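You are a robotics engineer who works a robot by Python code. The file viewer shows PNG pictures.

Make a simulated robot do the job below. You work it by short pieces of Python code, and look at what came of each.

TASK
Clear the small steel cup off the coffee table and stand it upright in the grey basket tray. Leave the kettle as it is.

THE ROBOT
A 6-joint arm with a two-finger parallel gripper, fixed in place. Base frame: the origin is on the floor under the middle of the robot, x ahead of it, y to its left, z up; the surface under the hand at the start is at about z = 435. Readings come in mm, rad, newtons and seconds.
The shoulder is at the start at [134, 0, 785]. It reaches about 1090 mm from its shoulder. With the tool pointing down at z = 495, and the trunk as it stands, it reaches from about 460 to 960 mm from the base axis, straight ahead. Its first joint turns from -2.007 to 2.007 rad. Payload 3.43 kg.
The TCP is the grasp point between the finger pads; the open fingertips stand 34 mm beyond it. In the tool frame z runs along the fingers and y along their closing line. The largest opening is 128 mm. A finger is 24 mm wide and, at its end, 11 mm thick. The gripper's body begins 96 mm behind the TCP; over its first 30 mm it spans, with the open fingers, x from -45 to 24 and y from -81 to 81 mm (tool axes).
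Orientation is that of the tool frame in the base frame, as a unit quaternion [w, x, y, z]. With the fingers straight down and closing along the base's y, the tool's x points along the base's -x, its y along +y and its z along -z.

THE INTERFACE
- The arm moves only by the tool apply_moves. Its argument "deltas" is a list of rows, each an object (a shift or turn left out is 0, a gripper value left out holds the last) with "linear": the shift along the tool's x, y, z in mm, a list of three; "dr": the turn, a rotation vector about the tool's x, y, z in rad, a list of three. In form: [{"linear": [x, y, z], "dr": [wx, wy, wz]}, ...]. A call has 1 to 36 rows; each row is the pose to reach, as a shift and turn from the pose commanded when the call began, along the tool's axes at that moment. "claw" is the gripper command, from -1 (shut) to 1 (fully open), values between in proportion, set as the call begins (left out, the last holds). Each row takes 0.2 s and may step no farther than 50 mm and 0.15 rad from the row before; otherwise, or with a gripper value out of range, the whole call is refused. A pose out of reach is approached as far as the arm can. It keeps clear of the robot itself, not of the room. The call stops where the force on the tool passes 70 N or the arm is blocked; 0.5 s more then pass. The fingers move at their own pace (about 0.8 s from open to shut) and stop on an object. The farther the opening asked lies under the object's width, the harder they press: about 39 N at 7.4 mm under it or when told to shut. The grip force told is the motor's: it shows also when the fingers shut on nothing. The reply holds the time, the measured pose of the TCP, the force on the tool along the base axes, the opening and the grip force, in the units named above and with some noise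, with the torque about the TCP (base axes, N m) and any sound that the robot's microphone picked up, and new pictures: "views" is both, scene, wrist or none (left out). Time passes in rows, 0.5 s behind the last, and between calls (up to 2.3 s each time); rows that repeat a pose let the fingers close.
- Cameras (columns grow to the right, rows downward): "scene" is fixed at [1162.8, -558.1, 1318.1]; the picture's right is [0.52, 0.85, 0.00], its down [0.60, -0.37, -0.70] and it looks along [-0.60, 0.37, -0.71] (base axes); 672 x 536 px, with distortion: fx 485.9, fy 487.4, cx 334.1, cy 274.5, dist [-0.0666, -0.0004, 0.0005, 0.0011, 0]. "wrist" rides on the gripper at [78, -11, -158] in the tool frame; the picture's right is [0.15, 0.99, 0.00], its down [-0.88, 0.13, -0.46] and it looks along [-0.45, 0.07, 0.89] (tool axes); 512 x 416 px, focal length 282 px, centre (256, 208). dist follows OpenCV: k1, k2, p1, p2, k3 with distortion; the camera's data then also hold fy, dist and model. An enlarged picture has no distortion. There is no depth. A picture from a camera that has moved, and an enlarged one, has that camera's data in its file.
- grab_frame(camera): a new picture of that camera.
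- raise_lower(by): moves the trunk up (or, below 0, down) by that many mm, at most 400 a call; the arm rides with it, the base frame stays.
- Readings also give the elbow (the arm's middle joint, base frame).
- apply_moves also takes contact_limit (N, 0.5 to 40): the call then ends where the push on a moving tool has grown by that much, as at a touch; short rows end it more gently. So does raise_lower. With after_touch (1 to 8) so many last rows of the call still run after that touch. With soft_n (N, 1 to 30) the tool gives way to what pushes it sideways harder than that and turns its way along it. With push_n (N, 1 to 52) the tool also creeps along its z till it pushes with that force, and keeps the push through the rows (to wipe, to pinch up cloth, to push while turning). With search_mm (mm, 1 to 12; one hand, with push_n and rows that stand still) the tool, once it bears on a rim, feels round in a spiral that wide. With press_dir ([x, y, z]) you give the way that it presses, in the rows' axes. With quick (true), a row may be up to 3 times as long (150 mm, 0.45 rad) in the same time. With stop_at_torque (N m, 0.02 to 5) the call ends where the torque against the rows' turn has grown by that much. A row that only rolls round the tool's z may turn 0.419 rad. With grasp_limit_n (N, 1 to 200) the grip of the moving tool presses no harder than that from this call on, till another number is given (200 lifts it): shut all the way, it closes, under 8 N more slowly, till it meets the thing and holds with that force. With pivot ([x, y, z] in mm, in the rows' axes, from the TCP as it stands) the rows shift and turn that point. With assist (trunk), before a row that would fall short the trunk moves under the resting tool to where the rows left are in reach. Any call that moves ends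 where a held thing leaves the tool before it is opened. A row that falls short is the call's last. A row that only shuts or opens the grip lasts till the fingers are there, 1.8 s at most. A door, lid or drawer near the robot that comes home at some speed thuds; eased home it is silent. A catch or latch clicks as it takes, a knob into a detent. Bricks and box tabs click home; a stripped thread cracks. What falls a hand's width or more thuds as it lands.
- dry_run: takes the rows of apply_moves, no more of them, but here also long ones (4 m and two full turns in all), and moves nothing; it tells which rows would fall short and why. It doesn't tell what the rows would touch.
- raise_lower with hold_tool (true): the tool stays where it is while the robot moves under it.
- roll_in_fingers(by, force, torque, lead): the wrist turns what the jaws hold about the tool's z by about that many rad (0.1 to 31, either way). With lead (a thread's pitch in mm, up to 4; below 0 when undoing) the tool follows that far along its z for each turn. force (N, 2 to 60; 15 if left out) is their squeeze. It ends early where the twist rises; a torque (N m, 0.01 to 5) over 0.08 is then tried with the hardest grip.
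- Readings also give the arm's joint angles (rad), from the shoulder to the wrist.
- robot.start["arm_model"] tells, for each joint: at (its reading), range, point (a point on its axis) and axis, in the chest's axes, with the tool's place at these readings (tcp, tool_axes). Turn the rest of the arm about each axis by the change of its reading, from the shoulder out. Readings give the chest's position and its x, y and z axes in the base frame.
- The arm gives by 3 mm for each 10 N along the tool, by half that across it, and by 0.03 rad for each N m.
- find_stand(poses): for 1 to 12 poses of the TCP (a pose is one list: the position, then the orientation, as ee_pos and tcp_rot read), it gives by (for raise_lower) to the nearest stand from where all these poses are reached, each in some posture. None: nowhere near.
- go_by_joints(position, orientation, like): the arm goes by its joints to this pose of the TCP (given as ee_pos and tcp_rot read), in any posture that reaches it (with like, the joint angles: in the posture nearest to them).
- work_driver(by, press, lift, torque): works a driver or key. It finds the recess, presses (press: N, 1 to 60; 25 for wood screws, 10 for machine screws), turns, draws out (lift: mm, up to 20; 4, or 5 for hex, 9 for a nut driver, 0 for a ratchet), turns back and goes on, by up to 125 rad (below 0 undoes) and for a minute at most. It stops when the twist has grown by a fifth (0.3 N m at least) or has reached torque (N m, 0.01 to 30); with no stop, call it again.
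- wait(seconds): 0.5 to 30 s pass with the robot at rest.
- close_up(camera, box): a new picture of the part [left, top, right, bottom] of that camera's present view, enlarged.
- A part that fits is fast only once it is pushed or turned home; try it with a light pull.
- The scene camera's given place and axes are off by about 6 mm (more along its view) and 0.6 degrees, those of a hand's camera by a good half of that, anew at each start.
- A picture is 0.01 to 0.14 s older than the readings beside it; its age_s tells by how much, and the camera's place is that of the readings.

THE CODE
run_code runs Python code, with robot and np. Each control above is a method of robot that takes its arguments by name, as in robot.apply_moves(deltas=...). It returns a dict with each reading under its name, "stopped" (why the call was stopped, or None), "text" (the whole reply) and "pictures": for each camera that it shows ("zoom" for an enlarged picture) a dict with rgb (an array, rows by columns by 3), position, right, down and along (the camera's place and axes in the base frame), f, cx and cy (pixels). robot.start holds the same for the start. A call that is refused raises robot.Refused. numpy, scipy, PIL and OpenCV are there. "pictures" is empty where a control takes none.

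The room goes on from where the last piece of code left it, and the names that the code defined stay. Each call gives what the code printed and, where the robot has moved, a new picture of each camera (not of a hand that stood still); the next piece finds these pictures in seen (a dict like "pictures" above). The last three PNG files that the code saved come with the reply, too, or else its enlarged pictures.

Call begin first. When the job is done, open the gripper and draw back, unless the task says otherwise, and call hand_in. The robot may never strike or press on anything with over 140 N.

Request:
begin()

```text
The code runs in /workdir/runs/start0.
t: 0.0
ee_pos: [567.5, -6.4, 694.3]
tcp_rot: [-0.001, 0.0, 1.0, 0.0]
ft_force: [0.2, 0.0, 0.2]
wrist_torque: [0.01, -0.01, -0.03]
width: 127.9
finger_force: 0.0
joint angles: [0.016, 0.126, 0.0, 2.176, 0.0, 0.838, -0.016]
elbow: [229.3, -4.0, 1196.8]
trunk travel left (down, up): [-300.0, 490.0]
chest position: [134.3, -0.0, 785.4]
chest axes: [[1.0, -0.0002, -0.0001], [0.0002, 1.0, 0.0], [0.0001, 0.0, 1.0]]
at 0 s; pictures: scene, wrist
```

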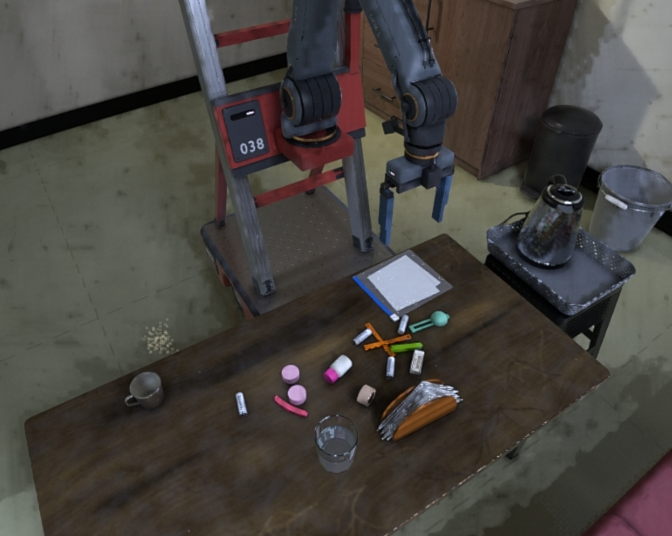

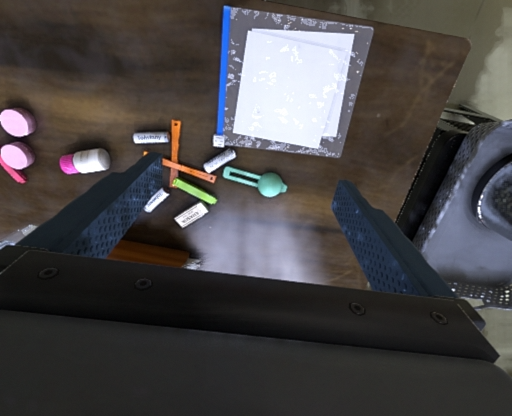

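```python
from PIL import Image
print(robot.start.keys())
print(robot.start['arm_model'])
for k,v in robot.start['pictures'].items():
    print(k,{a:b for a,b in v.items() if a!='rgb'})
z1=robot.close_up(camera='scene',box=[100,340,212,430])['pictures']['zoom']
z2=robot.close_up(camera='scene',box=[470,160,660,340])['pictures']['zoom']
Image.fromarray(z1['rgb']).save('z1.png');Image.fromarray(z2['rgb']).save('z2.png')
print({a:b for a,b in z1.items() if a!='rgb'},z1['rgb'].shape)
print({a:b for a,b in z2.items() if a!='rgb'},z2['rgb'].shape)
```

```text
dict_keys(['stopped', 'text', 't', 'ee_pos', 'tcp_rot', 'ft_force', 'wrist_torque', 'width', 'finger_force', 'joint angles', 'elbow', 'trunk travel left (down, up)', 'chest position', 'chest axes', 'pictures', 'arm_model'])
{'at': [0.01658, 0.12584, 0.0, 2.17712, 0.0, 0.83863, -0.01641], 'range': [[-1.95477, 1.95477], [-0.31416, 2.70526], [0.0, 0.0], [0.03491, 2.56563], [-2.86234, 2.86234], [-2.00713, 2.00713], [-3.00197, 3.00197]], 'point': [[0.0, 0.0, -99.9], [0.0, 0.0, 0.1], [15.8, -0.3, 125.1], [93.4, -1.6, 411.6], [220.7, -3.7, 352.3], [433.1, -7.2, 161.4], [433.1, -7.2, 91.4]], 'axis': [[0.0001, 0.0, -1.0], [0.0165, 0.9999, 0.0], [0.0, 0.0, 0.0], [0.0165, 0.9999, 0.0], [0.7437, -0.0123, -0.6684], [0.0165, 0.9999, 0.0], [0.0001, 0.0, -1.0]], 'slides': [False, False, False, False, False, False, False], 'tcp': [433.2, -7.2, -89.6], 'tool_axes': [[-1.0, 0.0001, -0.0001], [0.0001, 1.0, 0.0], [0.0001, 0.0, -1.0]]}
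scene {'position': array([1162.8, -558.1, 1318.1]), 'right': array([0.5247, 0.8513, 0.    ]), 'down': array([ 0.605 , -0.373 , -0.7034]), 'along': array([-0.5988,  0.3691, -0.7108]), 'f': 485.9, 'cx': 334.1, 'cy': 274.5, 'fy': 487.4, 'dist': array([-0.0666, -0.0004,  0.0005,  0.0011,  0.    ]), 'model': 'radial', 'age_s': 0.036}
wrist {'position': array([490.9, -19.6, 853.1]), 'right': array([-0.145 ,  0.9895,  0.0012]), 'down': array([0.881 , 0.1286, 0.4553]), 'along': array([ 0.4503,  0.0671, -0.8903]), 'f': 282.2, 'cx': 256.0, 'cy': 208.0, 'age_s': 0.022}
{'position': array([1162.8, -558.1, 1318.1]), 'right': array([0.5247, 0.8513, 0.    ]), 'down': array([ 0.605 , -0.373 , -0.7034]), 'along': array([-0.5988,  0.3691, -0.7108]), 'f': 2784.9, 'cx': 1376.1, 'cy': -374.4, 'age_s': 0.036} (538, 672, 3)
{'position': array([1162.8, -558.1, 1318.1]), 'right': array([0.5247, 0.8513, 0.    ]), 'down': array([ 0.605 , -0.373 , -0.7034]), 'along': array([-0.5988,  0.3691, -0.7108]), 'f': 1406.7, 'cx': -350.1, 'cy': 342.6, 'age_s': 0.036} (538, 672, 3)
at 0 s; pictures: z1.png, z2.png
```

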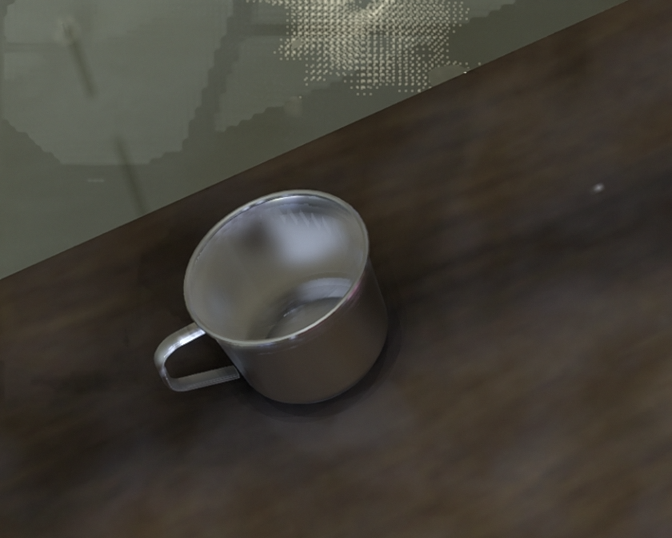

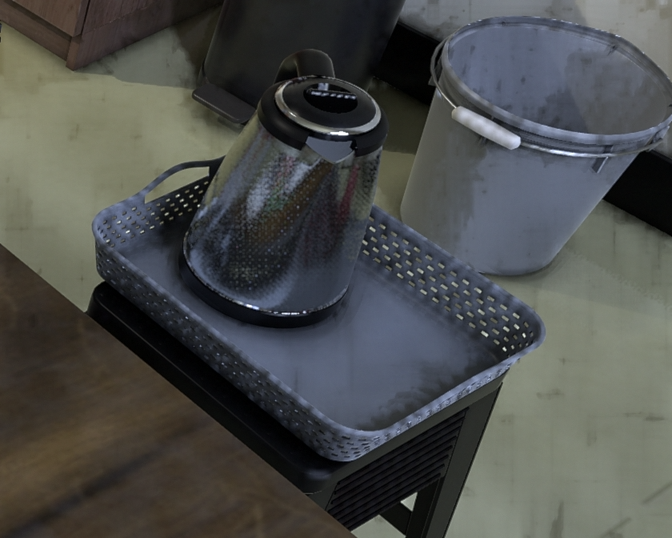

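```python
import cv2
from scipy.spatial.transform import Rotation as Rot
def ray(p,u,v):
    if 'dist' in p and p.get('dist') is not None:
        K=np.array([[p['f'],0,p['cx']],[0,p.get('fy',p['f']),p['cy']],[0,0,1.]])
        x,y=cv2.undistortPoints(np.array([[[u,v]]],float),K,np.array(p['dist'],float))[0,0]
    else:
        x=(u-p['cx'])/p['f'];y=(v-p['cy'])/p.get('fy',p['f'])
    d=np.array(p['along'])+x*np.array(p['right'])+y*np.array(p['down'])
    return np.array(p['position'],float),d/np.linalg.norm(d)
def atz(p,u,v,z):
    o,d=ray(p,u,v);return o+d*(z-o[2])/d[2]
def proj(p,P):
    d=np.array(P,float)-p['position']
    c=np.stack([d@p['right'],d@p['down'],d@p['along']],-1)
    x=c[...,0]/c[...,2];y=c[...,1]/c[...,2]
    if 'dist' in p and p.get('dist') is not None:
        k1,k2,p1,p2,k3=p['dist'];r2=x*x+y*y;s=1+k1*r2+k2*r2**2+k3*r2**3
        x,y=x*s+2*p1*x*y+p2*(r2+2*x*x),y*s+p1*(r2+2*y*y)+2*p2*x*y
    return np.stack([p['cx']+p['f']*x,p['cy']+p.get('fy',p['f'])*y],-1)
def tri(*rays):
    A=np.zeros((3,3));b=np.zeros(3)
    for o,d in rays:
        M=np.eye(3)-np.outer(d,d);A+=M;b+=M@o
    P=np.linalg.solve(A,b)
    return P,[float(np.linalg.norm(np.cross(P-o,d))) for o,d in rays]
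np.set_printoptions(precision=1,suppress=True)
S=robot.start['pictures']['scene'];W=robot.start['pictures']['wrist']
print('ball',tri(ray(S,440,318),ray(W,270,184)))
print('corner',tri(ray(S,445,234),ray(W,470,40)))
print('cup base',atz(z1,315,345,435),'rim',[atz(z1,277,267,z) for z in (480,490,500)])
for z in (400,435,470):
    print(z,[atz(z2,*p,z) for p in [(95,220),(355,440),(545,330),(270,270)]])
for p in [(25,420),(445,234),(610,374),(337,455)]:print(atz(S,*p,435))
```

```text
ball (array([664.7,  35.4, 426.3]), [7.745019399330035, 7.745019399329949])
corner (array([420.6, 272.1, 403.1]), [3.921762892330065, 3.921762892330176])
cup base [ 527.1 -609.2  435. ] rim [array([ 522.8, -608.8,  480. ]), array([ 530.4, -608.2,  490. ]), array([ 538. , -607.6,  500. ])]
400 [array([476.5, 390.4, 400. ]), array([807.5, 372.7, 400. ]), array([810.5, 633.2, 400. ]), array([620.1, 481.3, 400. ])]
435 [array([502.7, 354.2, 435. ]), array([821.1, 337.2, 435. ]), array([823.9, 587.8, 435. ]), array([640.8, 441.7, 435. ])]
470 [array([528.8, 318. , 470. ]), array([834.6, 301.7, 470. ]), array([837.3, 542.4, 470. ]), array([661.4, 402.1, 470. ])]
[ 441.6 -852.1  435. ]
[446.3 247.8 435. ]
[990.5 251.1 435. ]
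[ 827.5 -345.2  435. ]
at 0 s; pictures: none, as the robot has not moved
```

```python
def q2R(q): return Rot.from_quat([q[1],q[2],q[3],q[0]]).as_matrix()
def R2q(R):
    x,y,z,w=Rot.from_matrix(R).as_quat();return [w,x,y,z]
R0=np.diag([-1.,1,-1])
def Rz(deg): return Rot.from_euler('z',deg,degrees=True).as_matrix()
cmd={'p':np.array(robot.start['ee_pos'],float),'R':R0.copy()}
last=robot.start
def rows_to(p,R,step=30,astep=0.1,hold=0):
    dp=cmd['R'].T@(np.array(p,float)-cmd['p']);dr=Rot.from_matrix(cmd['R'].T@R).as_rotvec()
    n=max(1,int(np.ceil(max(np.linalg.norm(dp)/step,np.linalg.norm(dr)/astep))))
    ts=[(i+1)/n for i in range(n)]+[1]*hold
    return [{'linear':(dp*t).tolist(),'dr':(dr*t).tolist()} for t in ts]
def show(r):
    print({k:r.get(k) for k in ['t','stopped','ee_pos','tcp_rot','ft_force','wrist_torque','width','finger_force','joint angles']})
def goto(p,R=None,step=30,astep=0.1,hold=0,**kw):
    global last
    if R is None:R=cmd['R']
    r=robot.apply_moves(deltas=rows_to(p,R,step,astep,hold),**kw)
    last=r
    if r['stopped'] or np.linalg.norm(np.array(r['ee_pos'])-p)>5:
        print('NOTE',r['text'])
        cmd['p']=np.array(r['ee_pos'],float);cmd['R']=q2R(r['tcp_rot'])
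    else:
        cmd['p']=np.array(p,float);cmd['R']=R.copy()
    show(r);return r
goto([567.5,-6.4,800],R0)
print(robot.dry_run(deltas=rows_to([660,400,800],R0))['text'])
r=goto([660,400,800],R0,hold=2,views='wrist')
T1=r['pictures']['wrist']
```

```text
{'t': 1.3, 'stopped': None, 'ee_pos': [566.9, -4.1, 800.4], 'tcp_rot': [0.0, 0.0, 1.0, 0.0], 'ft_force': [-0.3, 0.4, 0.4], 'wrist_torque': [0.04, -0.02, 0.06], 'width': 127.9, 'finger_force': 0.0, 'joint angles': [0.009, -0.003, 0.0, 2.044, 0.0, 1.098, -0.009]}
every row is in reach
{'t': 4.7, 'stopped': None, 'ee_pos': [658.3, 399.7, 798.9], 'tcp_rot': [-0.001, 0.0, 1.0, -0.001], 'ft_force': [0.1, -0.8, 0.3], 'wrist_torque': [0.0, 0.03, 0.01], 'width': 127.9, 'finger_force': 0.0, 'joint angles': [-0.651, 0.52, 0.0, 1.335, -0.002, 1.29, 0.653]}
at 5 s; pictures: scene, wrist
```

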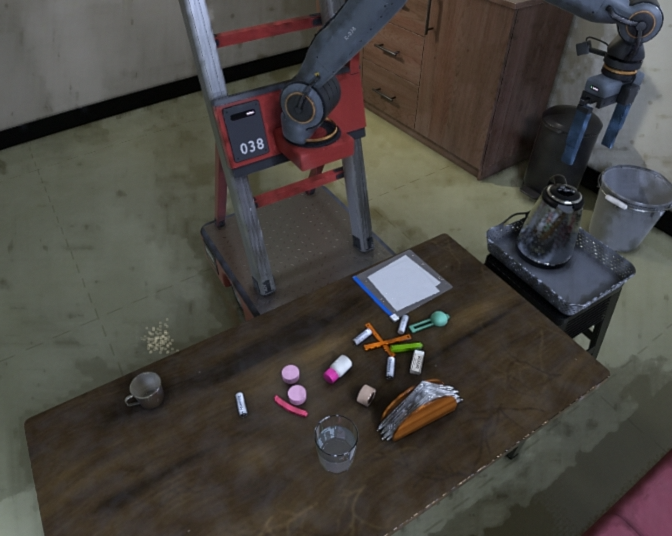

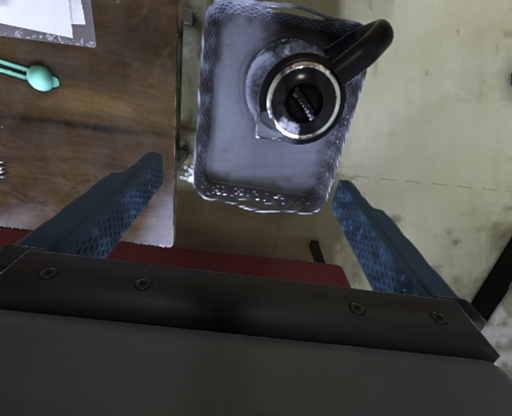

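```python
T1z=robot.close_up(camera='wrist',box=[150,0,410,215])['pictures']['zoom']
Image.fromarray(T1z['rgb']).save('a.png')
print(robot.dry_run(deltas=rows_to([790,440,770],R0))['text'])
r=goto([790,440,780],R0,hold=3,views='wrist')
T2=r['pictures']['wrist']
T2z=robot.close_up(camera='wrist',box=[130,0,390,215])['pictures']['zoom']
Image.fromarray(T2z['rgb']).save('b.png')
print(T2z['rgb'].shape)
```

```text
every row is in reach
{'t': 6.3, 'stopped': None, 'ee_pos': [790.0, 438.9, 780.8], 'tcp_rot': [-0.001, 0.0, 1.0, 0.0], 'ft_force': [0.1, -0.2, -0.1], 'wrist_torque': [0.02, -0.03, -0.01], 'width': 127.9, 'finger_force': 0.0, 'joint angles': [-0.59, 0.963, 0.0, 0.606, 0.0, 1.573, 0.59]}
(416, 512, 3)
at 6 s; pictures: scene, wrist, a.png, b.png
```

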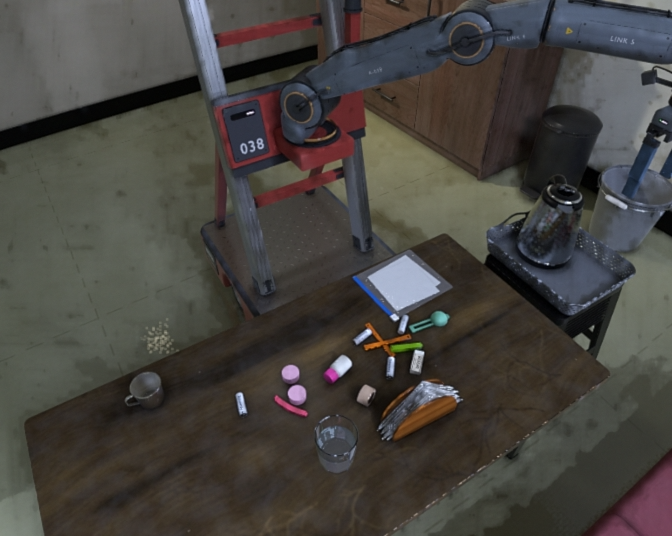

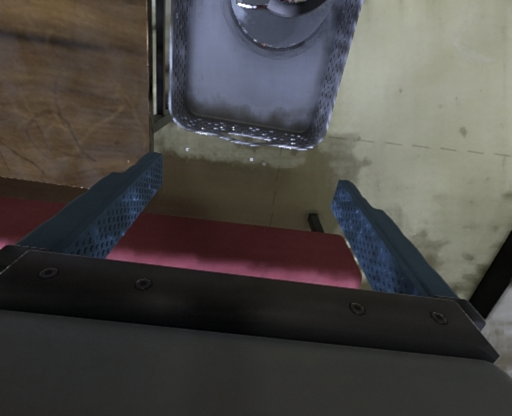

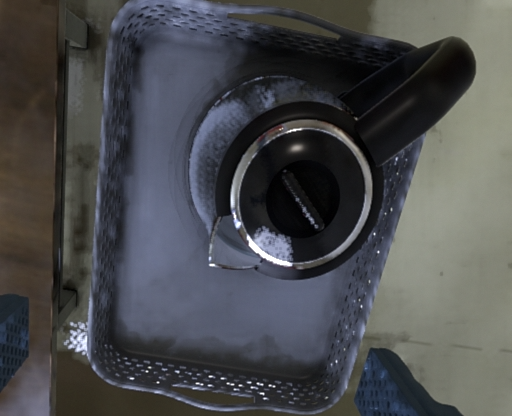

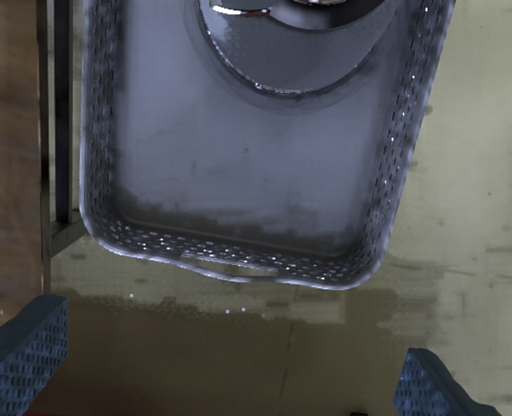

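```python
print('corner -y',tri(ray(T1z,97,375),ray(T2z,92,238)),tri(ray(T1z,97,375),ray(T2z,92,238),ray(z2,358,436)))
print('corner +y',tri(ray(T1z,335,405),ray(T2z,368,282)),tri(ray(T1z,335,405),ray(T2z,368,282),ray(z2,543,335)))
print('spout',tri(ray(T1z,211,266),ray(T2z,211,8)),tri(ray(T1z,211,266),ray(T2z,211,8),ray(z2,335,163)))
print('lid',tri(ray(T1z,303,199),ray(z2,331,95)))
print('table corner',tri(ray(T1,173,247),ray(S,610,374)))
print('ball',tri(ray(T1,40,78),ray(W,270,184)))
def ortho(p,z,x0,x1,y0,y1,s=1.5,grid=50):
    xs=np.arange(x0,x1,1/s);ys=np.arange(y0,y1,1/s)
    Y,X=np.meshgrid(ys,xs);P=np.stack([X,Y,np.full_like(X,z)],-1)
    uv=proj(p,P).astype(np.float32)
    im=cv2.remap(np.ascontiguousarray(p['rgb']),uv[...,0],uv[...,1],cv2.INTER_CUBIC)
    im=(255*(im/255.)**0.75).astype(np.uint8)
    for x in range(int(np.ceil(x0/grid)*grid),int(x1),grid):
        cv2.line(im,(0,int((x-x0)*s)),(im.shape[1],int((x-x0)*s)),(255,255,0),1);cv2.putText(im,str(x),(0,int((x-x0)*s)-2),0,0.4,(255,255,0))
    for y in range(int(np.ceil(y0/grid)*grid),int(y1),grid):
        cv2.line(im,(int((y-y0)*s),0),(int((y-y0)*s),im.shape[0]),(255,255,0),1);cv2.putText(im,str(y),(int((y-y0)*s)+2,10),0,0.4,(255,255,0))
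    return im
Image.fromarray(np.vstack([np.hstack([ortho(p,z,480,880,290,620,1.2) for p in (T1z,T2z,z2)]) for z in (400,450)])).save('o.png')
```

```text
corner -y (array([816.4, 307.4, 463.8]), [0.3341154322522261, 0.33411543225206725]) (array([821.9, 309.3, 461.3]), [4.656360916073938, 5.450657768868438, 10.004287675114009])
corner +y (array([822.5, 553.4, 447.8]), [0.6411961643535842, 0.6411961643537099]) (array([826.5, 556.4, 447. ]), [3.696541734090164, 4.742844390923307, 8.342592297228142])
spout (array([662.3, 399.3, 599.9]), [0.5053733014856024, 0.5053733014857272]) (array([666.8, 401.5, 598. ]), [4.579174239770718, 5.162065993798605, 9.504176225427221])
lid (array([617.7, 450.5, 615.2]), [6.948663625513652, 6.948663625513881])
table corner (array([984.1, 254.7, 424.4]), [6.691213550147875, 6.691213550147989])
ball (array([655.2,  27.9, 436.1]), [0.9629881644762593, 0.9629881644764813])
at 6 s; pictures: o.png
```

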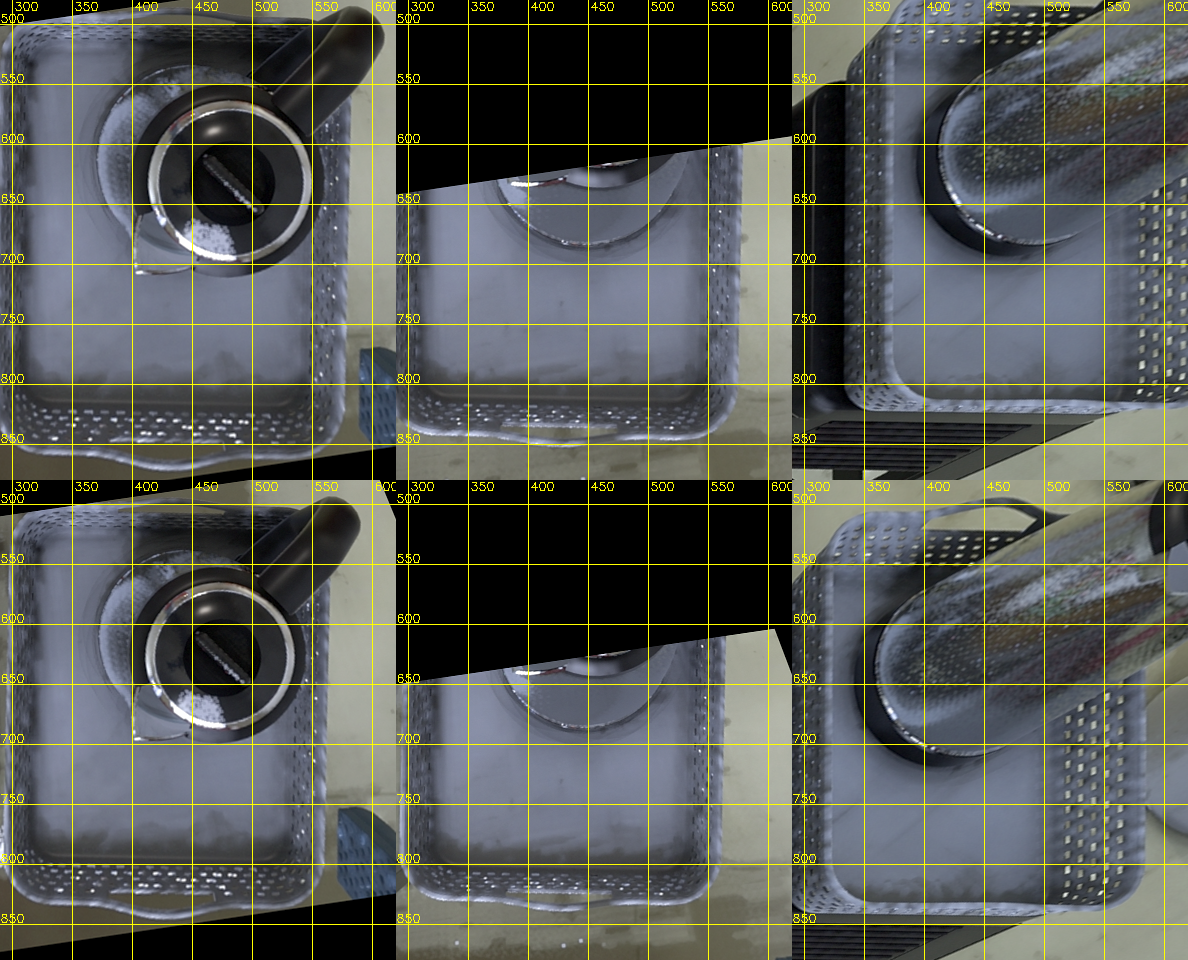

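```python
goto([660,100,800],R0,step=40)
Rc=Rz(-90)@R0
print(robot.dry_run(deltas=rows_to([540,-520,760],Rc))['text'])
goto([540,-520,760],Rc,step=35)
r=goto([530,-560,650],Rc,hold=3,views='wrist')
C1=r['pictures']['wrist']
print(proj(C1,[527,-609,465]))
u,v=proj(C1,[527,-615,465])
C1z=robot.close_up(camera='wrist',box=[int(u-70),int(v-57),int(u+70),int(v+57)])['pictures']['zoom']
Image.fromarray(C1z['rgb']).save('a.png')
```

```text
{'t': 8.8, 'stopped': None, 'ee_pos': [658.1, 99.0, 802.6], 'tcp_rot': [0.001, 0.0, 1.0, 0.002], 'ft_force': [-0.8, -0.7, 0.9], 'wrist_torque': [-0.01, 0.01, -0.02], 'width': 127.9, 'finger_force': 0.1, 'joint angles': [-0.187, 0.222, 0.0, 1.763, 0.003, 1.154, 0.185]}
every row is in reach
{'t': 13.0, 'stopped': None, 'ee_pos': [538.5, -522.0, 761.2], 'tcp_rot': [0.0, 0.709, 0.705, 0.001], 'ft_force': [0.6, -0.2, -0.3], 'wrist_torque': [-0.03, 0.0, -0.04], 'width': 127.9, 'finger_force': 0.2, 'joint angles': [0.913, 0.545, 0.0, 1.389, 0.003, 1.208, 0.661]}
{'t': 14.4, 'stopped': None, 'ee_pos': [529.0, -560.6, 651.7], 'tcp_rot': [0.001, 0.708, 0.706, 0.0], 'ft_force': [0.1, -0.4, 0.8], 'wrist_torque': [0.03, 0.01, 0.0], 'width': 127.9, 'finger_force': 0.1, 'joint angles': [0.958, 0.698, 0.0, 1.403, 0.002, 1.037, 0.614]}
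[250.  173.5]
at 14 s; pictures: scene, wrist, a.png
```

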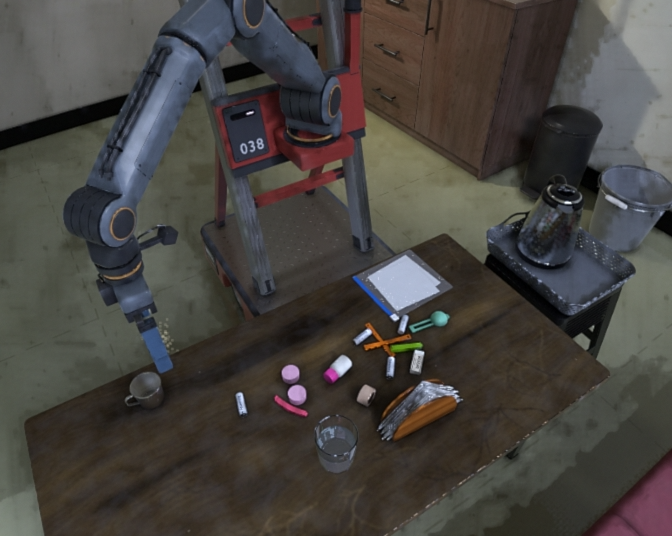

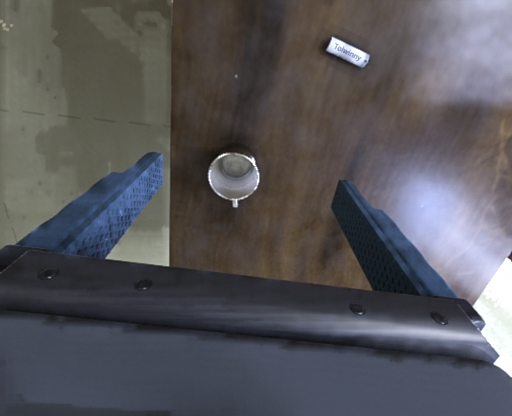

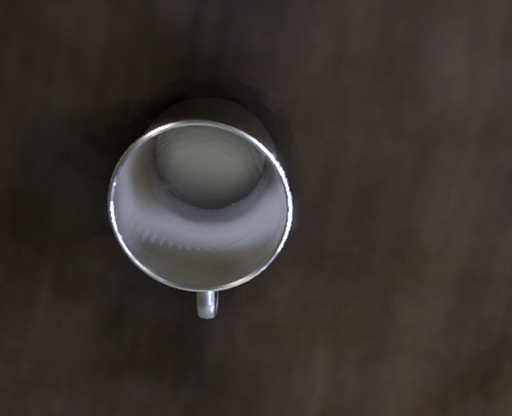

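```python
r=goto([510,-650,600],Rc,hold=3,views='wrist')
C2=r['pictures']['wrist']
u,v=proj(C2,[510,-612,480]);print(u,v)
C2z=robot.close_up(camera='wrist',box=[int(u-70),int(max(0,v-57)),int(u+70),int(max(0,v-57)+114)])['pictures']['zoom']
Image.fromarray(C2z['rgb']).save('b.png')
```

```text
{'t': 16.1, 'stopped': None, 'ee_pos': [510.7, -650.4, 598.1], 'tcp_rot': [0.001, 0.708, 0.706, 0.0], 'ft_force': [0.0, 0.2, -0.2], 'wrist_torque': [-0.03, 0.0, 0.03], 'width': 127.9, 'finger_force': 0.1, 'joint angles': [1.045, 0.92, 0.0, 1.127, 0.002, 1.091, 0.525]}
262.5634157697963 110.94822932947537
at 16 s; pictures: scene, wrist, b.png
```

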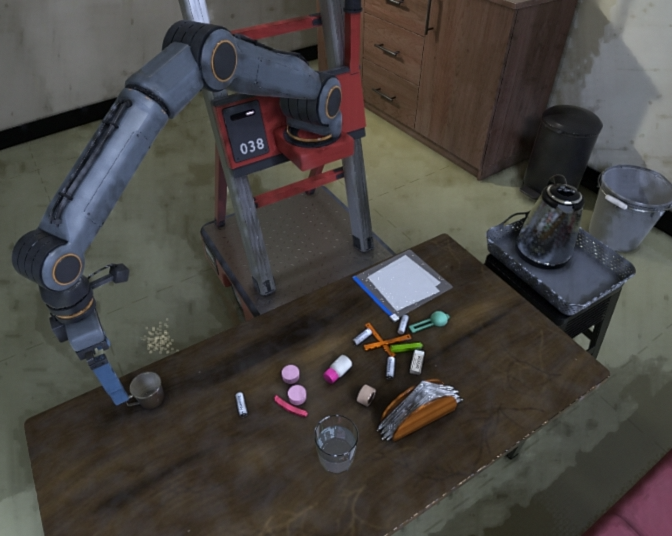

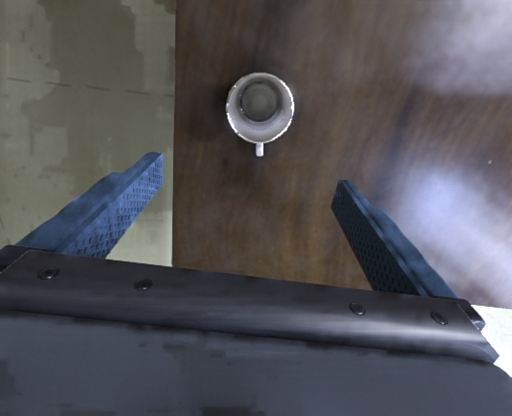

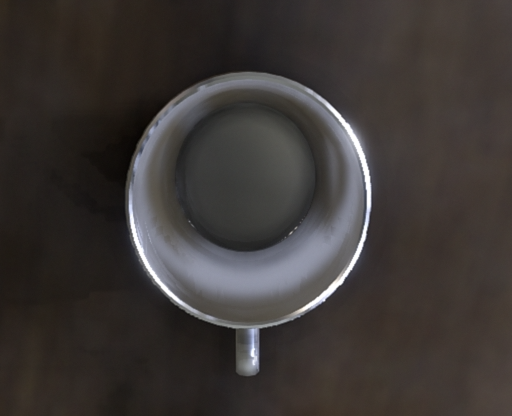

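```python
from scipy.optimize import least_squares
pts={'C1':(C1z,[(109,205),(292,210),(198,122),(205,291),(134,145),(266,149),(135,262),(268,264)]),
'C2':(C2z,[(126,200),(371,195),(248,72),(248,328),(163,109),(335,108),(162,288),(335,289)])}
def res(x,keys):
    o=[]
    for k in keys:
        p,l=pts[k]
        for u,v in l:
            P=atz(p,u,v,x[2]);o.append(np.hypot(P[0]-x[0],P[1]-x[1])-x[3])
    return o
f=least_squares(res,[510,-610,490,32],args=(['C1','C2'],));print(f.x,np.array(f.fun))
pts['S']=(z1,[(184,285),(369,245),(300,190),(250,346),(215,225),(340,305),(205,328),(350,207)])
for z in (480,490,500):
    g=least_squares(lambda x:res([x[0],x[1],z,x[2]],['S']),[520,-610,32]);print(z,g.x,np.array(g.fun))
print('handle',tri(ray(C1z,207,318),ray(C2z,247,376)))
print('speck',tri(ray(C1,236,76),ray(z1,599,188)))
print('base',atz(C1z,205,97,435),atz(C2z,246,176,437),atz(C2z,176,176,437),atz(C2z,316,176,437))
print(atz(z1,305,404,435),atz(z1,388,325,435),atz(z1,250,383,435))
```

```text
[ 507.4 -610.8  481.6   30.9] [ 0.   0.1 -0.6 -0.3 -0.  -0.2 -0.5 -0.5  0.5  0.3  0.   0.5  0.2  0.2
 -0.   0.2]
480 [ 522.1 -608.7   30.5] [ 0.1  0.3 -0.   0.6  0.1 -0.4 -0.6 -0.2]
490 [ 529.7 -608.1   30.2] [ 0.1  0.3 -0.   0.6  0.1 -0.4 -0.6 -0.2]
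500 [ 537.4 -607.5   29.8] [ 0.1  0.3 -0.   0.6  0.1 -0.4 -0.5 -0.2]
handle (array([ 514.3, -659.6,  466.1]), [0.24758539175226976, 0.2475853917524603])
speck (array([ 493. , -499.4,  401.8]), [1.7385819650845684, 1.7385819650847976])
base [ 503.  -585.1  435. ] [ 506.9 -608.7  437. ] [ 486.5 -611.7  437. ] [ 527.2 -605.7  437. ]
[ 548.2 -619.   435. ] [ 532.9 -584.6  435. ] [ 530.  -633.1  435. ]
at 16 s; pictures: none, as the robot has not moved
```

```python
Rg=Rz(-82)@R0
goto([507.5,-610.8,560],Rg,step=20,hold=1)
r=goto([507.5,-610.8,479],Rg,step=10,hold=2,contact_limit=6)
z=robot.close_up(camera='scene',box=[90,320,210,425])['pictures']['zoom'];Image.fromarray(z['rgb']).save('a.png')
```

```text
{'t': 17.1, 'stopped': None, 'ee_pos': [509.3, -611.9, 560.7], 'tcp_rot': [0.001, 0.657, 0.754, 0.0], 'ft_force': [0.2, 0.3, 0.0], 'wrist_torque': [0.01, -0.03, -0.02], 'width': 127.9, 'finger_force': 0.1, 'joint angles': [1.021, 0.881, 0.0, 1.304, 0.002, 0.955, 0.412]}
{'t': 20.9, 'stopped': None, 'ee_pos': [508.3, -612.7, 479.7], 'tcp_rot': [0.0, 0.657, 0.754, 0.001], 'ft_force': [-0.2, 0.2, -0.4], 'wrist_torque': [-0.01, 0.01, -0.02], 'width': 127.9, 'finger_force': 0.1, 'joint angles': [1.023, 0.998, 0.0, 1.297, 0.002, 0.846, 0.412]}
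at 21 s; pictures: scene, wrist, a.png
```

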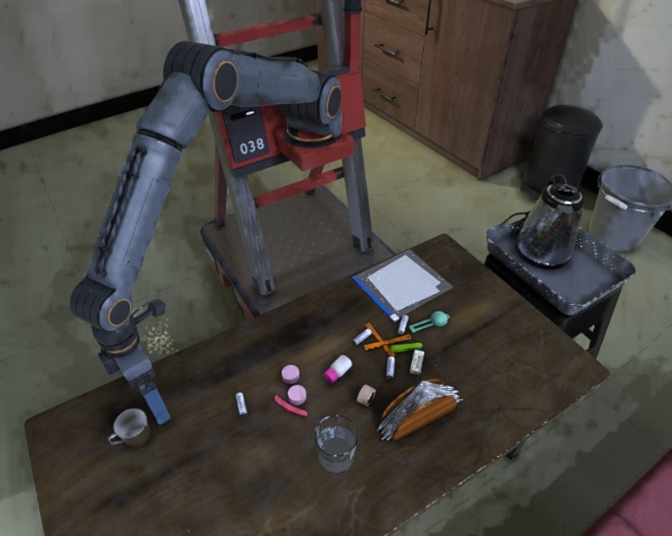

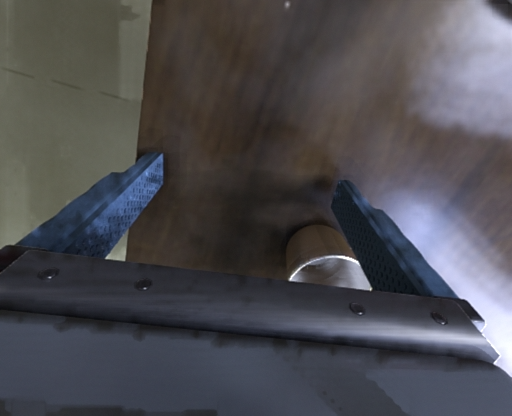

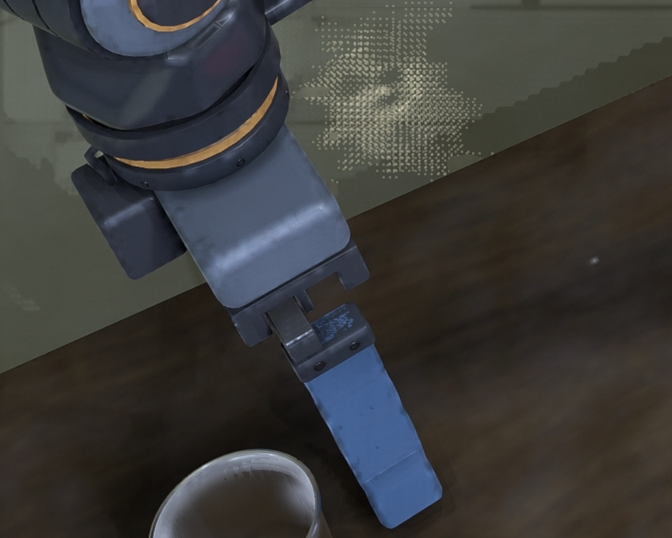

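```python
print(r['text'])
z3=robot.close_up(camera='scene',box=[80,380,192,470])['pictures']['zoom'];Image.fromarray(z3['rgb']).save('a.png')
goto([507.5,-610.8,600],Rg,step=15,hold=1,contact_limit=6)
r=goto([545,-625,630],Rg,step=20,hold=3,views='both')
C3=r['pictures']['wrist'];S3=r['pictures']['scene']
print(atz(S3,131,421,482))
u,v=proj(C3,atz(S3,131,421,482)-[15,2,0]);print(u,v)
C3z=robot.close_up(camera='wrist',box=[int(u-70),int(max(0,v-57)),int(u+70),int(max(0,v-57)+114)])['pictures']['zoom']
Image.fromarray(C3z['rgb']).save('b.png')
```

```text
t: 20.9
ee_pos: [508.3, -612.7, 479.7]
tcp_rot: [0.0, 0.657, 0.754, 0.001]
ft_force: [-0.2, 0.2, -0.4]
mean force: [0.2, 0.06, -0.04]
wrist_torque: [-0.01, 0.01, -0.02]
width: 127.9
finger_force: 0.1
joint angles: [1.023, 0.998, 0.0, 1.297, 0.002, 0.846, 0.412]
elbow: [328.0, -320.3, 978.4]
joints allow a turn about the tool's z of: [2.618, -3.316]
trunk travel left (down, up): [-300.0, 490.0]
chest position: [134.3, -0.1, 785.4]
chest axes: [[1.0, 0.0, -0.0001], [0.0, 1.0, 0.0001], [0.0001, -0.0001, 1.0]]
{'t': 26.3, 'stopped': None, 'ee_pos': [506.8, -612.4, 601.3], 'tcp_rot': [0.0, 0.657, 0.754, 0.001], 'ft_force': [-0.4, 0.0, -0.3], 'wrist_torque': [0.01, -0.01, 0.01], 'width': 127.9, 'finger_force': 0.2, 'joint angles': [1.025, 0.831, 0.0, 1.295, 0.002, 1.016, 0.408]}
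{'t': 27.6, 'stopped': None, 'ee_pos': [543.9, -625.5, 630.6], 'tcp_rot': [0.0, 0.657, 0.754, 0.001], 'ft_force': [0.2, 0.3, 0.1], 'wrist_torque': [-0.04, 0.03, 0.01], 'width': 127.9, 'finger_force': 0.1, 'joint angles': [0.991, 0.881, 0.0, 1.124, 0.002, 1.136, 0.442]}
[ 587.6 -655.7  482. ]
271.26970804463105 176.7632373307831
at 28 s; pictures: scene, wrist, a.png, b.png
```

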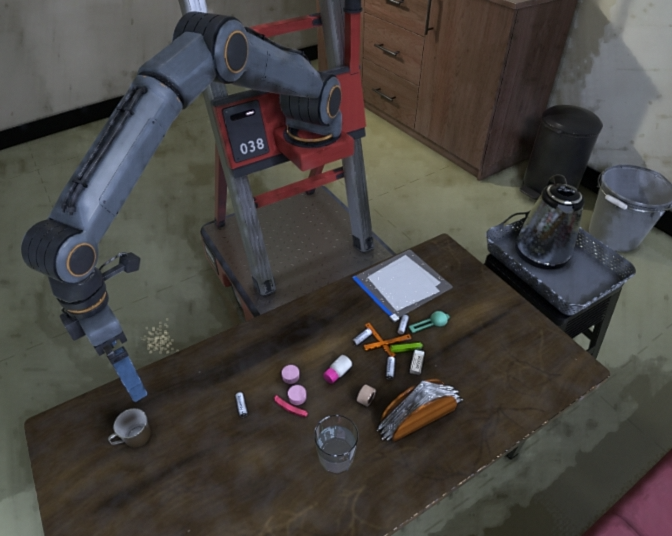

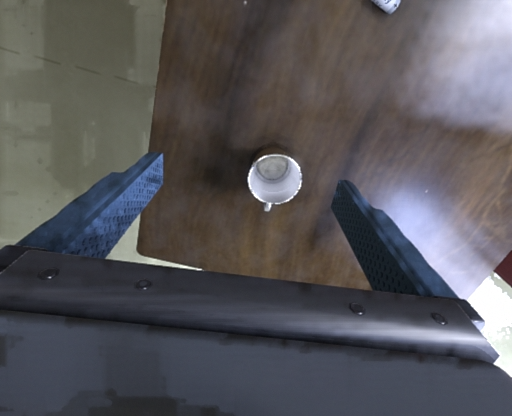

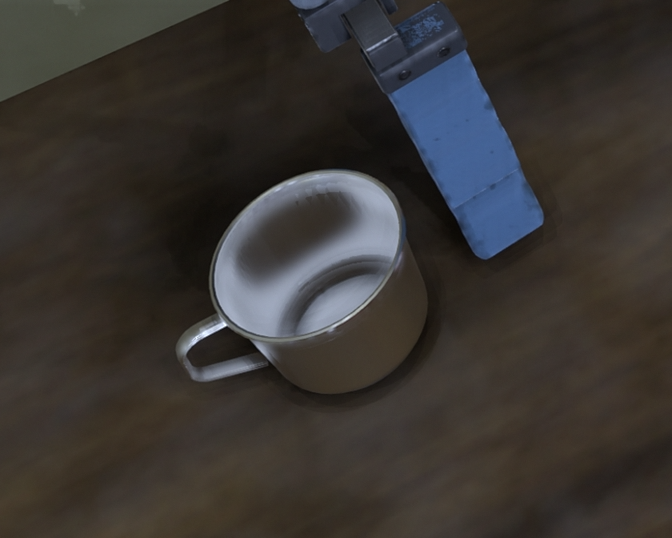

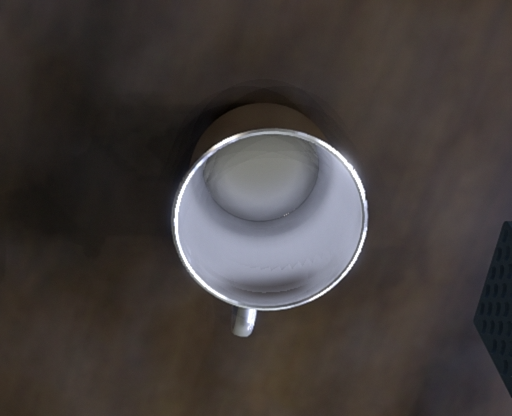

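```python
pts['C3']=(C3z,[(173,218),(368,222),(272,129),(268,310),(200,156),(340,155),(200,284),(340,283)])
g=least_squares(lambda x:res([x[0],x[1],481.6,x[2]],['C3']),[570,-660,31]);print(g.x,np.array(g.fun))
h=atz(C3z,241,336,466);print(h,np.degrees(np.arctan2(h[1]-g.x[1],h[0]-g.x[0])))
cx,cy=g.x[:2]
ha=np.degrees(np.arctan2(h[1]-cy,h[0]-cx))
Rg=Rz(ha)@R0
r=goto([cx,cy,545],Rg,step=20,hold=3,views='both')
def overlay(p,c,zr,rad,name,scale=2):
    im=cv2.resize(p['rgb'],None,fx=scale,fy=scale,interpolation=cv2.INTER_CUBIC)
    a=np.linspace(0,2*np.pi,24,endpoint=False)
    for u,v in proj(p,np.stack([c[0]+rad*np.cos(a),c[1]+rad*np.sin(a),np.full_like(a,zr)],-1)):
        cv2.circle(im,(int(u*scale),int(v*scale)),2,(255,0,0),-1)
    Image.fromarray(im).save(name)
overlay(r['pictures']['wrist'],(cx,cy),481.6,31,'a.png')
```

```text
[ 577.9 -660.8   31.2] [-0.   0.1 -0.3 -0.3  0.5 -0.3 -0.2  0.4]
[ 583.9 -709.9  466. ] -83.05855126388855
{'t': 29.5, 'stopped': None, 'ee_pos': [578.6, -662.8, 547.4], 'tcp_rot': [-0.001, 0.664, 0.747, 0.001], 'ft_force': [-0.4, 0.1, 0.5], 'wrist_torque': [-0.03, -0.04, -0.02], 'width': 127.9, 'finger_force': 0.1, 'joint angles': [0.981, 1.129, 0.0, 0.85, 0.002, 1.164, 0.471]}
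at 30 s; pictures: scene, wrist, a.png
```

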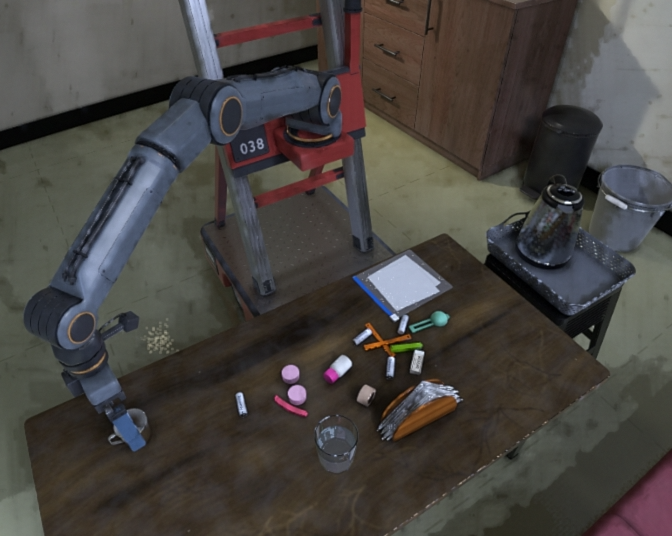

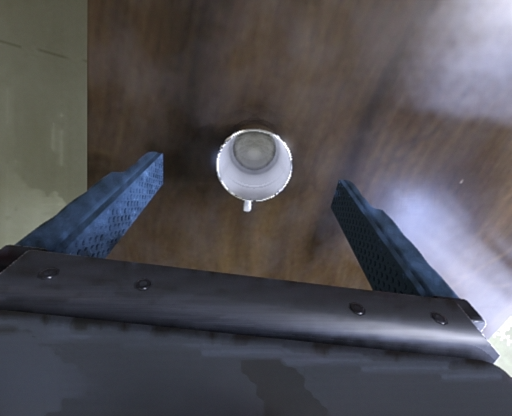

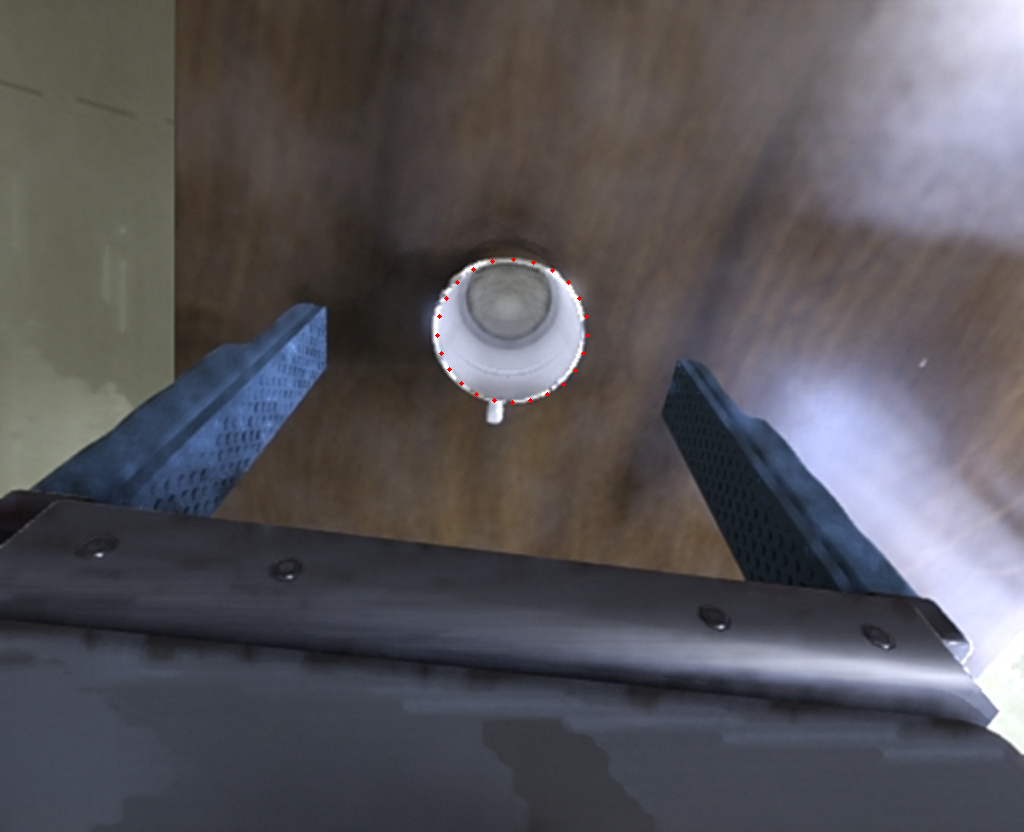

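```python
r=goto([cx-1,cy+1,478],Rg,step=10,hold=2,contact_limit=6,views='both')
p=r['pictures']['wrist'];Rm=q2R(r['tcp_rot'])
for sy in (-64,64):
    for sx in (12,-12): print(sx,sy,proj(p,np.array(r['ee_pos'])+Rm@[sx,sy,34]))
overlay(p,(cx,cy),481.6,31,'a.png')
```

```text
{'t': 33.1, 'stopped': None, 'ee_pos': [576.3, -660.2, 478.6], 'tcp_rot': [-0.001, 0.664, 0.748, 0.001], 'ft_force': [0.1, 0.5, 0.6], 'wrist_torque': [0.05, -0.03, -0.02], 'width': 127.9, 'finger_force': 0.1, 'joint angles': [0.981, 1.211, 0.0, 0.857, 0.002, 1.077, 0.471]}
12 -64 [166.8 153.9]
-12 -64 [166.7 185.4]
12 64 [344.  178.9]
-12 64 [335.  207.8]
at 33 s; pictures: scene, wrist, a.png
```

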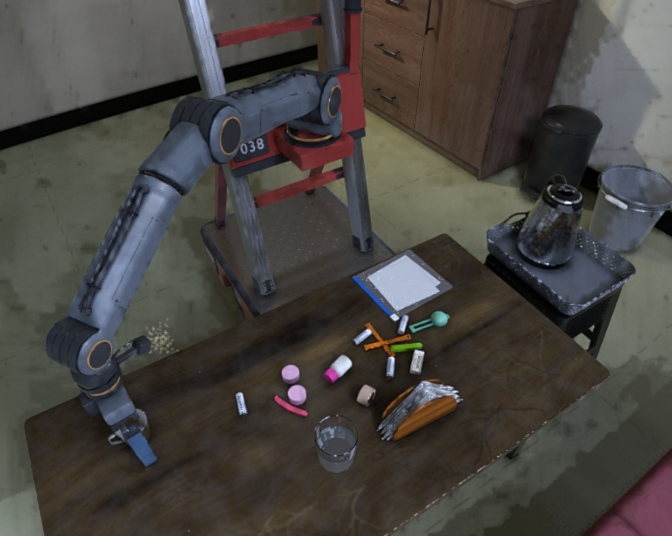

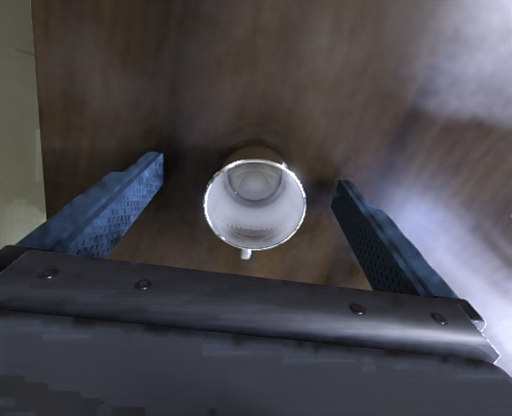

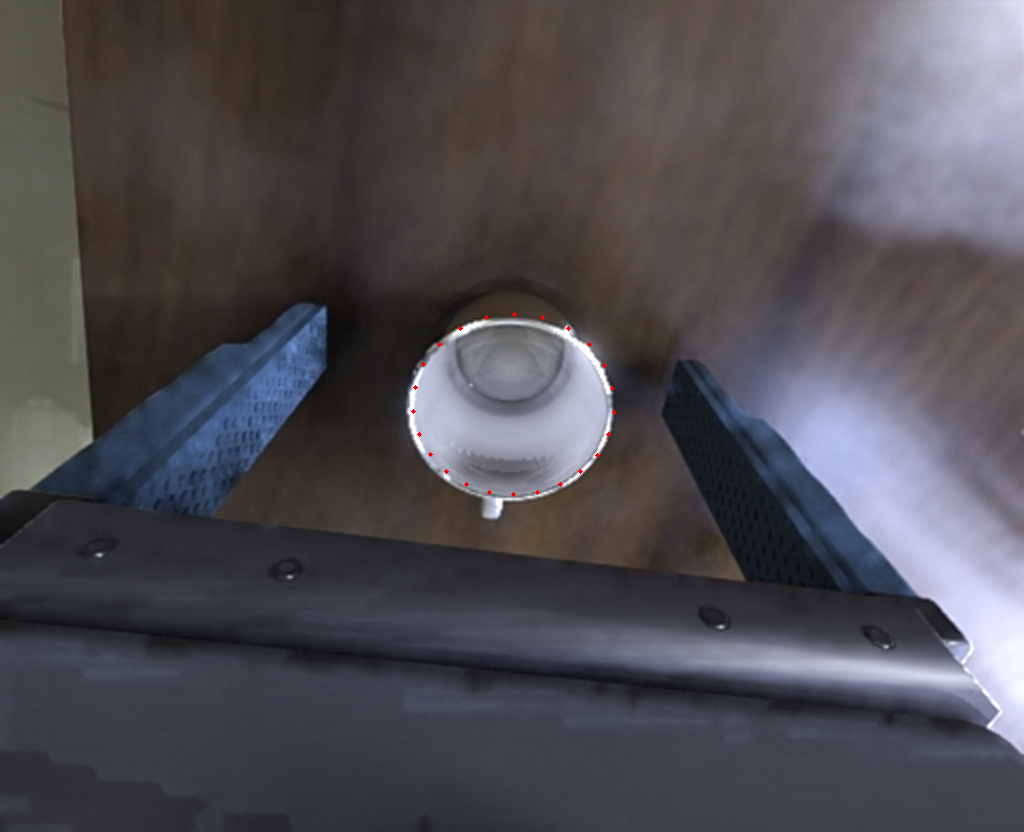

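```python
goto(cmd['p']+Rg@[-1,2.5,0],Rg,hold=1)
r=robot.apply_moves(deltas=[{}]*8,claw=-1,grasp_limit_n=15,views='wrist');print(r['text'])
G0=r
zgrasp=r['ee_pos'][2]
if 55<r['width']<68:
    r=goto(cmd['p']+[0,0,50],Rg,step=10,hold=4,views='both');print(r['text'])
    z=robot.close_up(camera='scene',box=[60,360,180,470])['pictures']['zoom'];Image.fromarray(z['rgb']).save('a.png')
```

```text
{'t': 33.8, 'stopped': None, 'ee_pos': [578.8, -660.2, 479.2], 'tcp_rot': [-0.001, 0.664, 0.748, 0.001], 'ft_force': [-0.1, -0.7, -0.7], 'wrist_torque': [-0.01, 0.02, -0.04], 'width': 127.9, 'finger_force': 0.1, 'joint angles': [0.979, 1.215, 0.0, 0.846, 0.002, 1.082, 0.473]}
t: 39.4
ee_pos: [579.3, -660.7, 479.0]
tcp_rot: [-0.003, 0.664, 0.748, 0.001]
ft_force: [-0.1, -0.7, 0.6]
mean force: [0.09, 0.09, 0.09]
wrist_torque: [0.03, -0.03, 0.01]
width: 58.6
finger_force: 15.0
joint angles: [0.979, 1.22, 0.0, 0.838, 0.002, 1.089, 0.473]
elbow: [363.2, -337.8, 890.7]
joints allow a turn about the tool's z of: [2.443, -3.491]
trunk travel left (down, up): [-300.0, 490.0]
chest position: [134.3, -0.1, 785.4]
chest axes: [[1.0, 0.0, -0.0001], [0.0, 1.0, 0.0001], [0.0001, -0.0001, 1.0]]
{'t': 41.3, 'stopped': None, 'ee_pos': [579.3, -662.8, 528.7], 'tcp_rot': [-0.003, 0.664, 0.748, 0.001], 'ft_force': [0.6, -0.5, -0.4], 'wrist_torque': [-0.02, 0.03, 0.04], 'width': 58.6, 'finger_force': 15.1, 'joint angles': [0.981, 1.154, 0.0, 0.848, 0.002, 1.145, 0.471]}
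t: 41.3
ee_pos: [579.3, -662.8, 528.7]
tcp_rot: [-0.003, 0.664, 0.748, 0.001]
ft_force: [0.6, -0.5, -0.4]
mean force: [0.03, 0.13, -0.59]
wrist_torque: [-0.02, 0.03, 0.04]
width: 58.6
finger_force: 15.1
joint angles: [0.981, 1.154, 0.0, 0.848, 0.002, 1.145, 0.471]
elbow: [356.5, -330.3, 917.9]
joints allow a turn about the tool's z of: [2.443, -3.491]
trunk travel left (down, up): [-300.0, 490.0]
chest position: [134.3, -0.1, 785.4]
chest axes: [[1.0, 0.0, -0.0001], [0.0, 1.0, 0.0002], [0.0001, -0.0002, 1.0]]
at 41 s; pictures: scene, wrist, a.png
```

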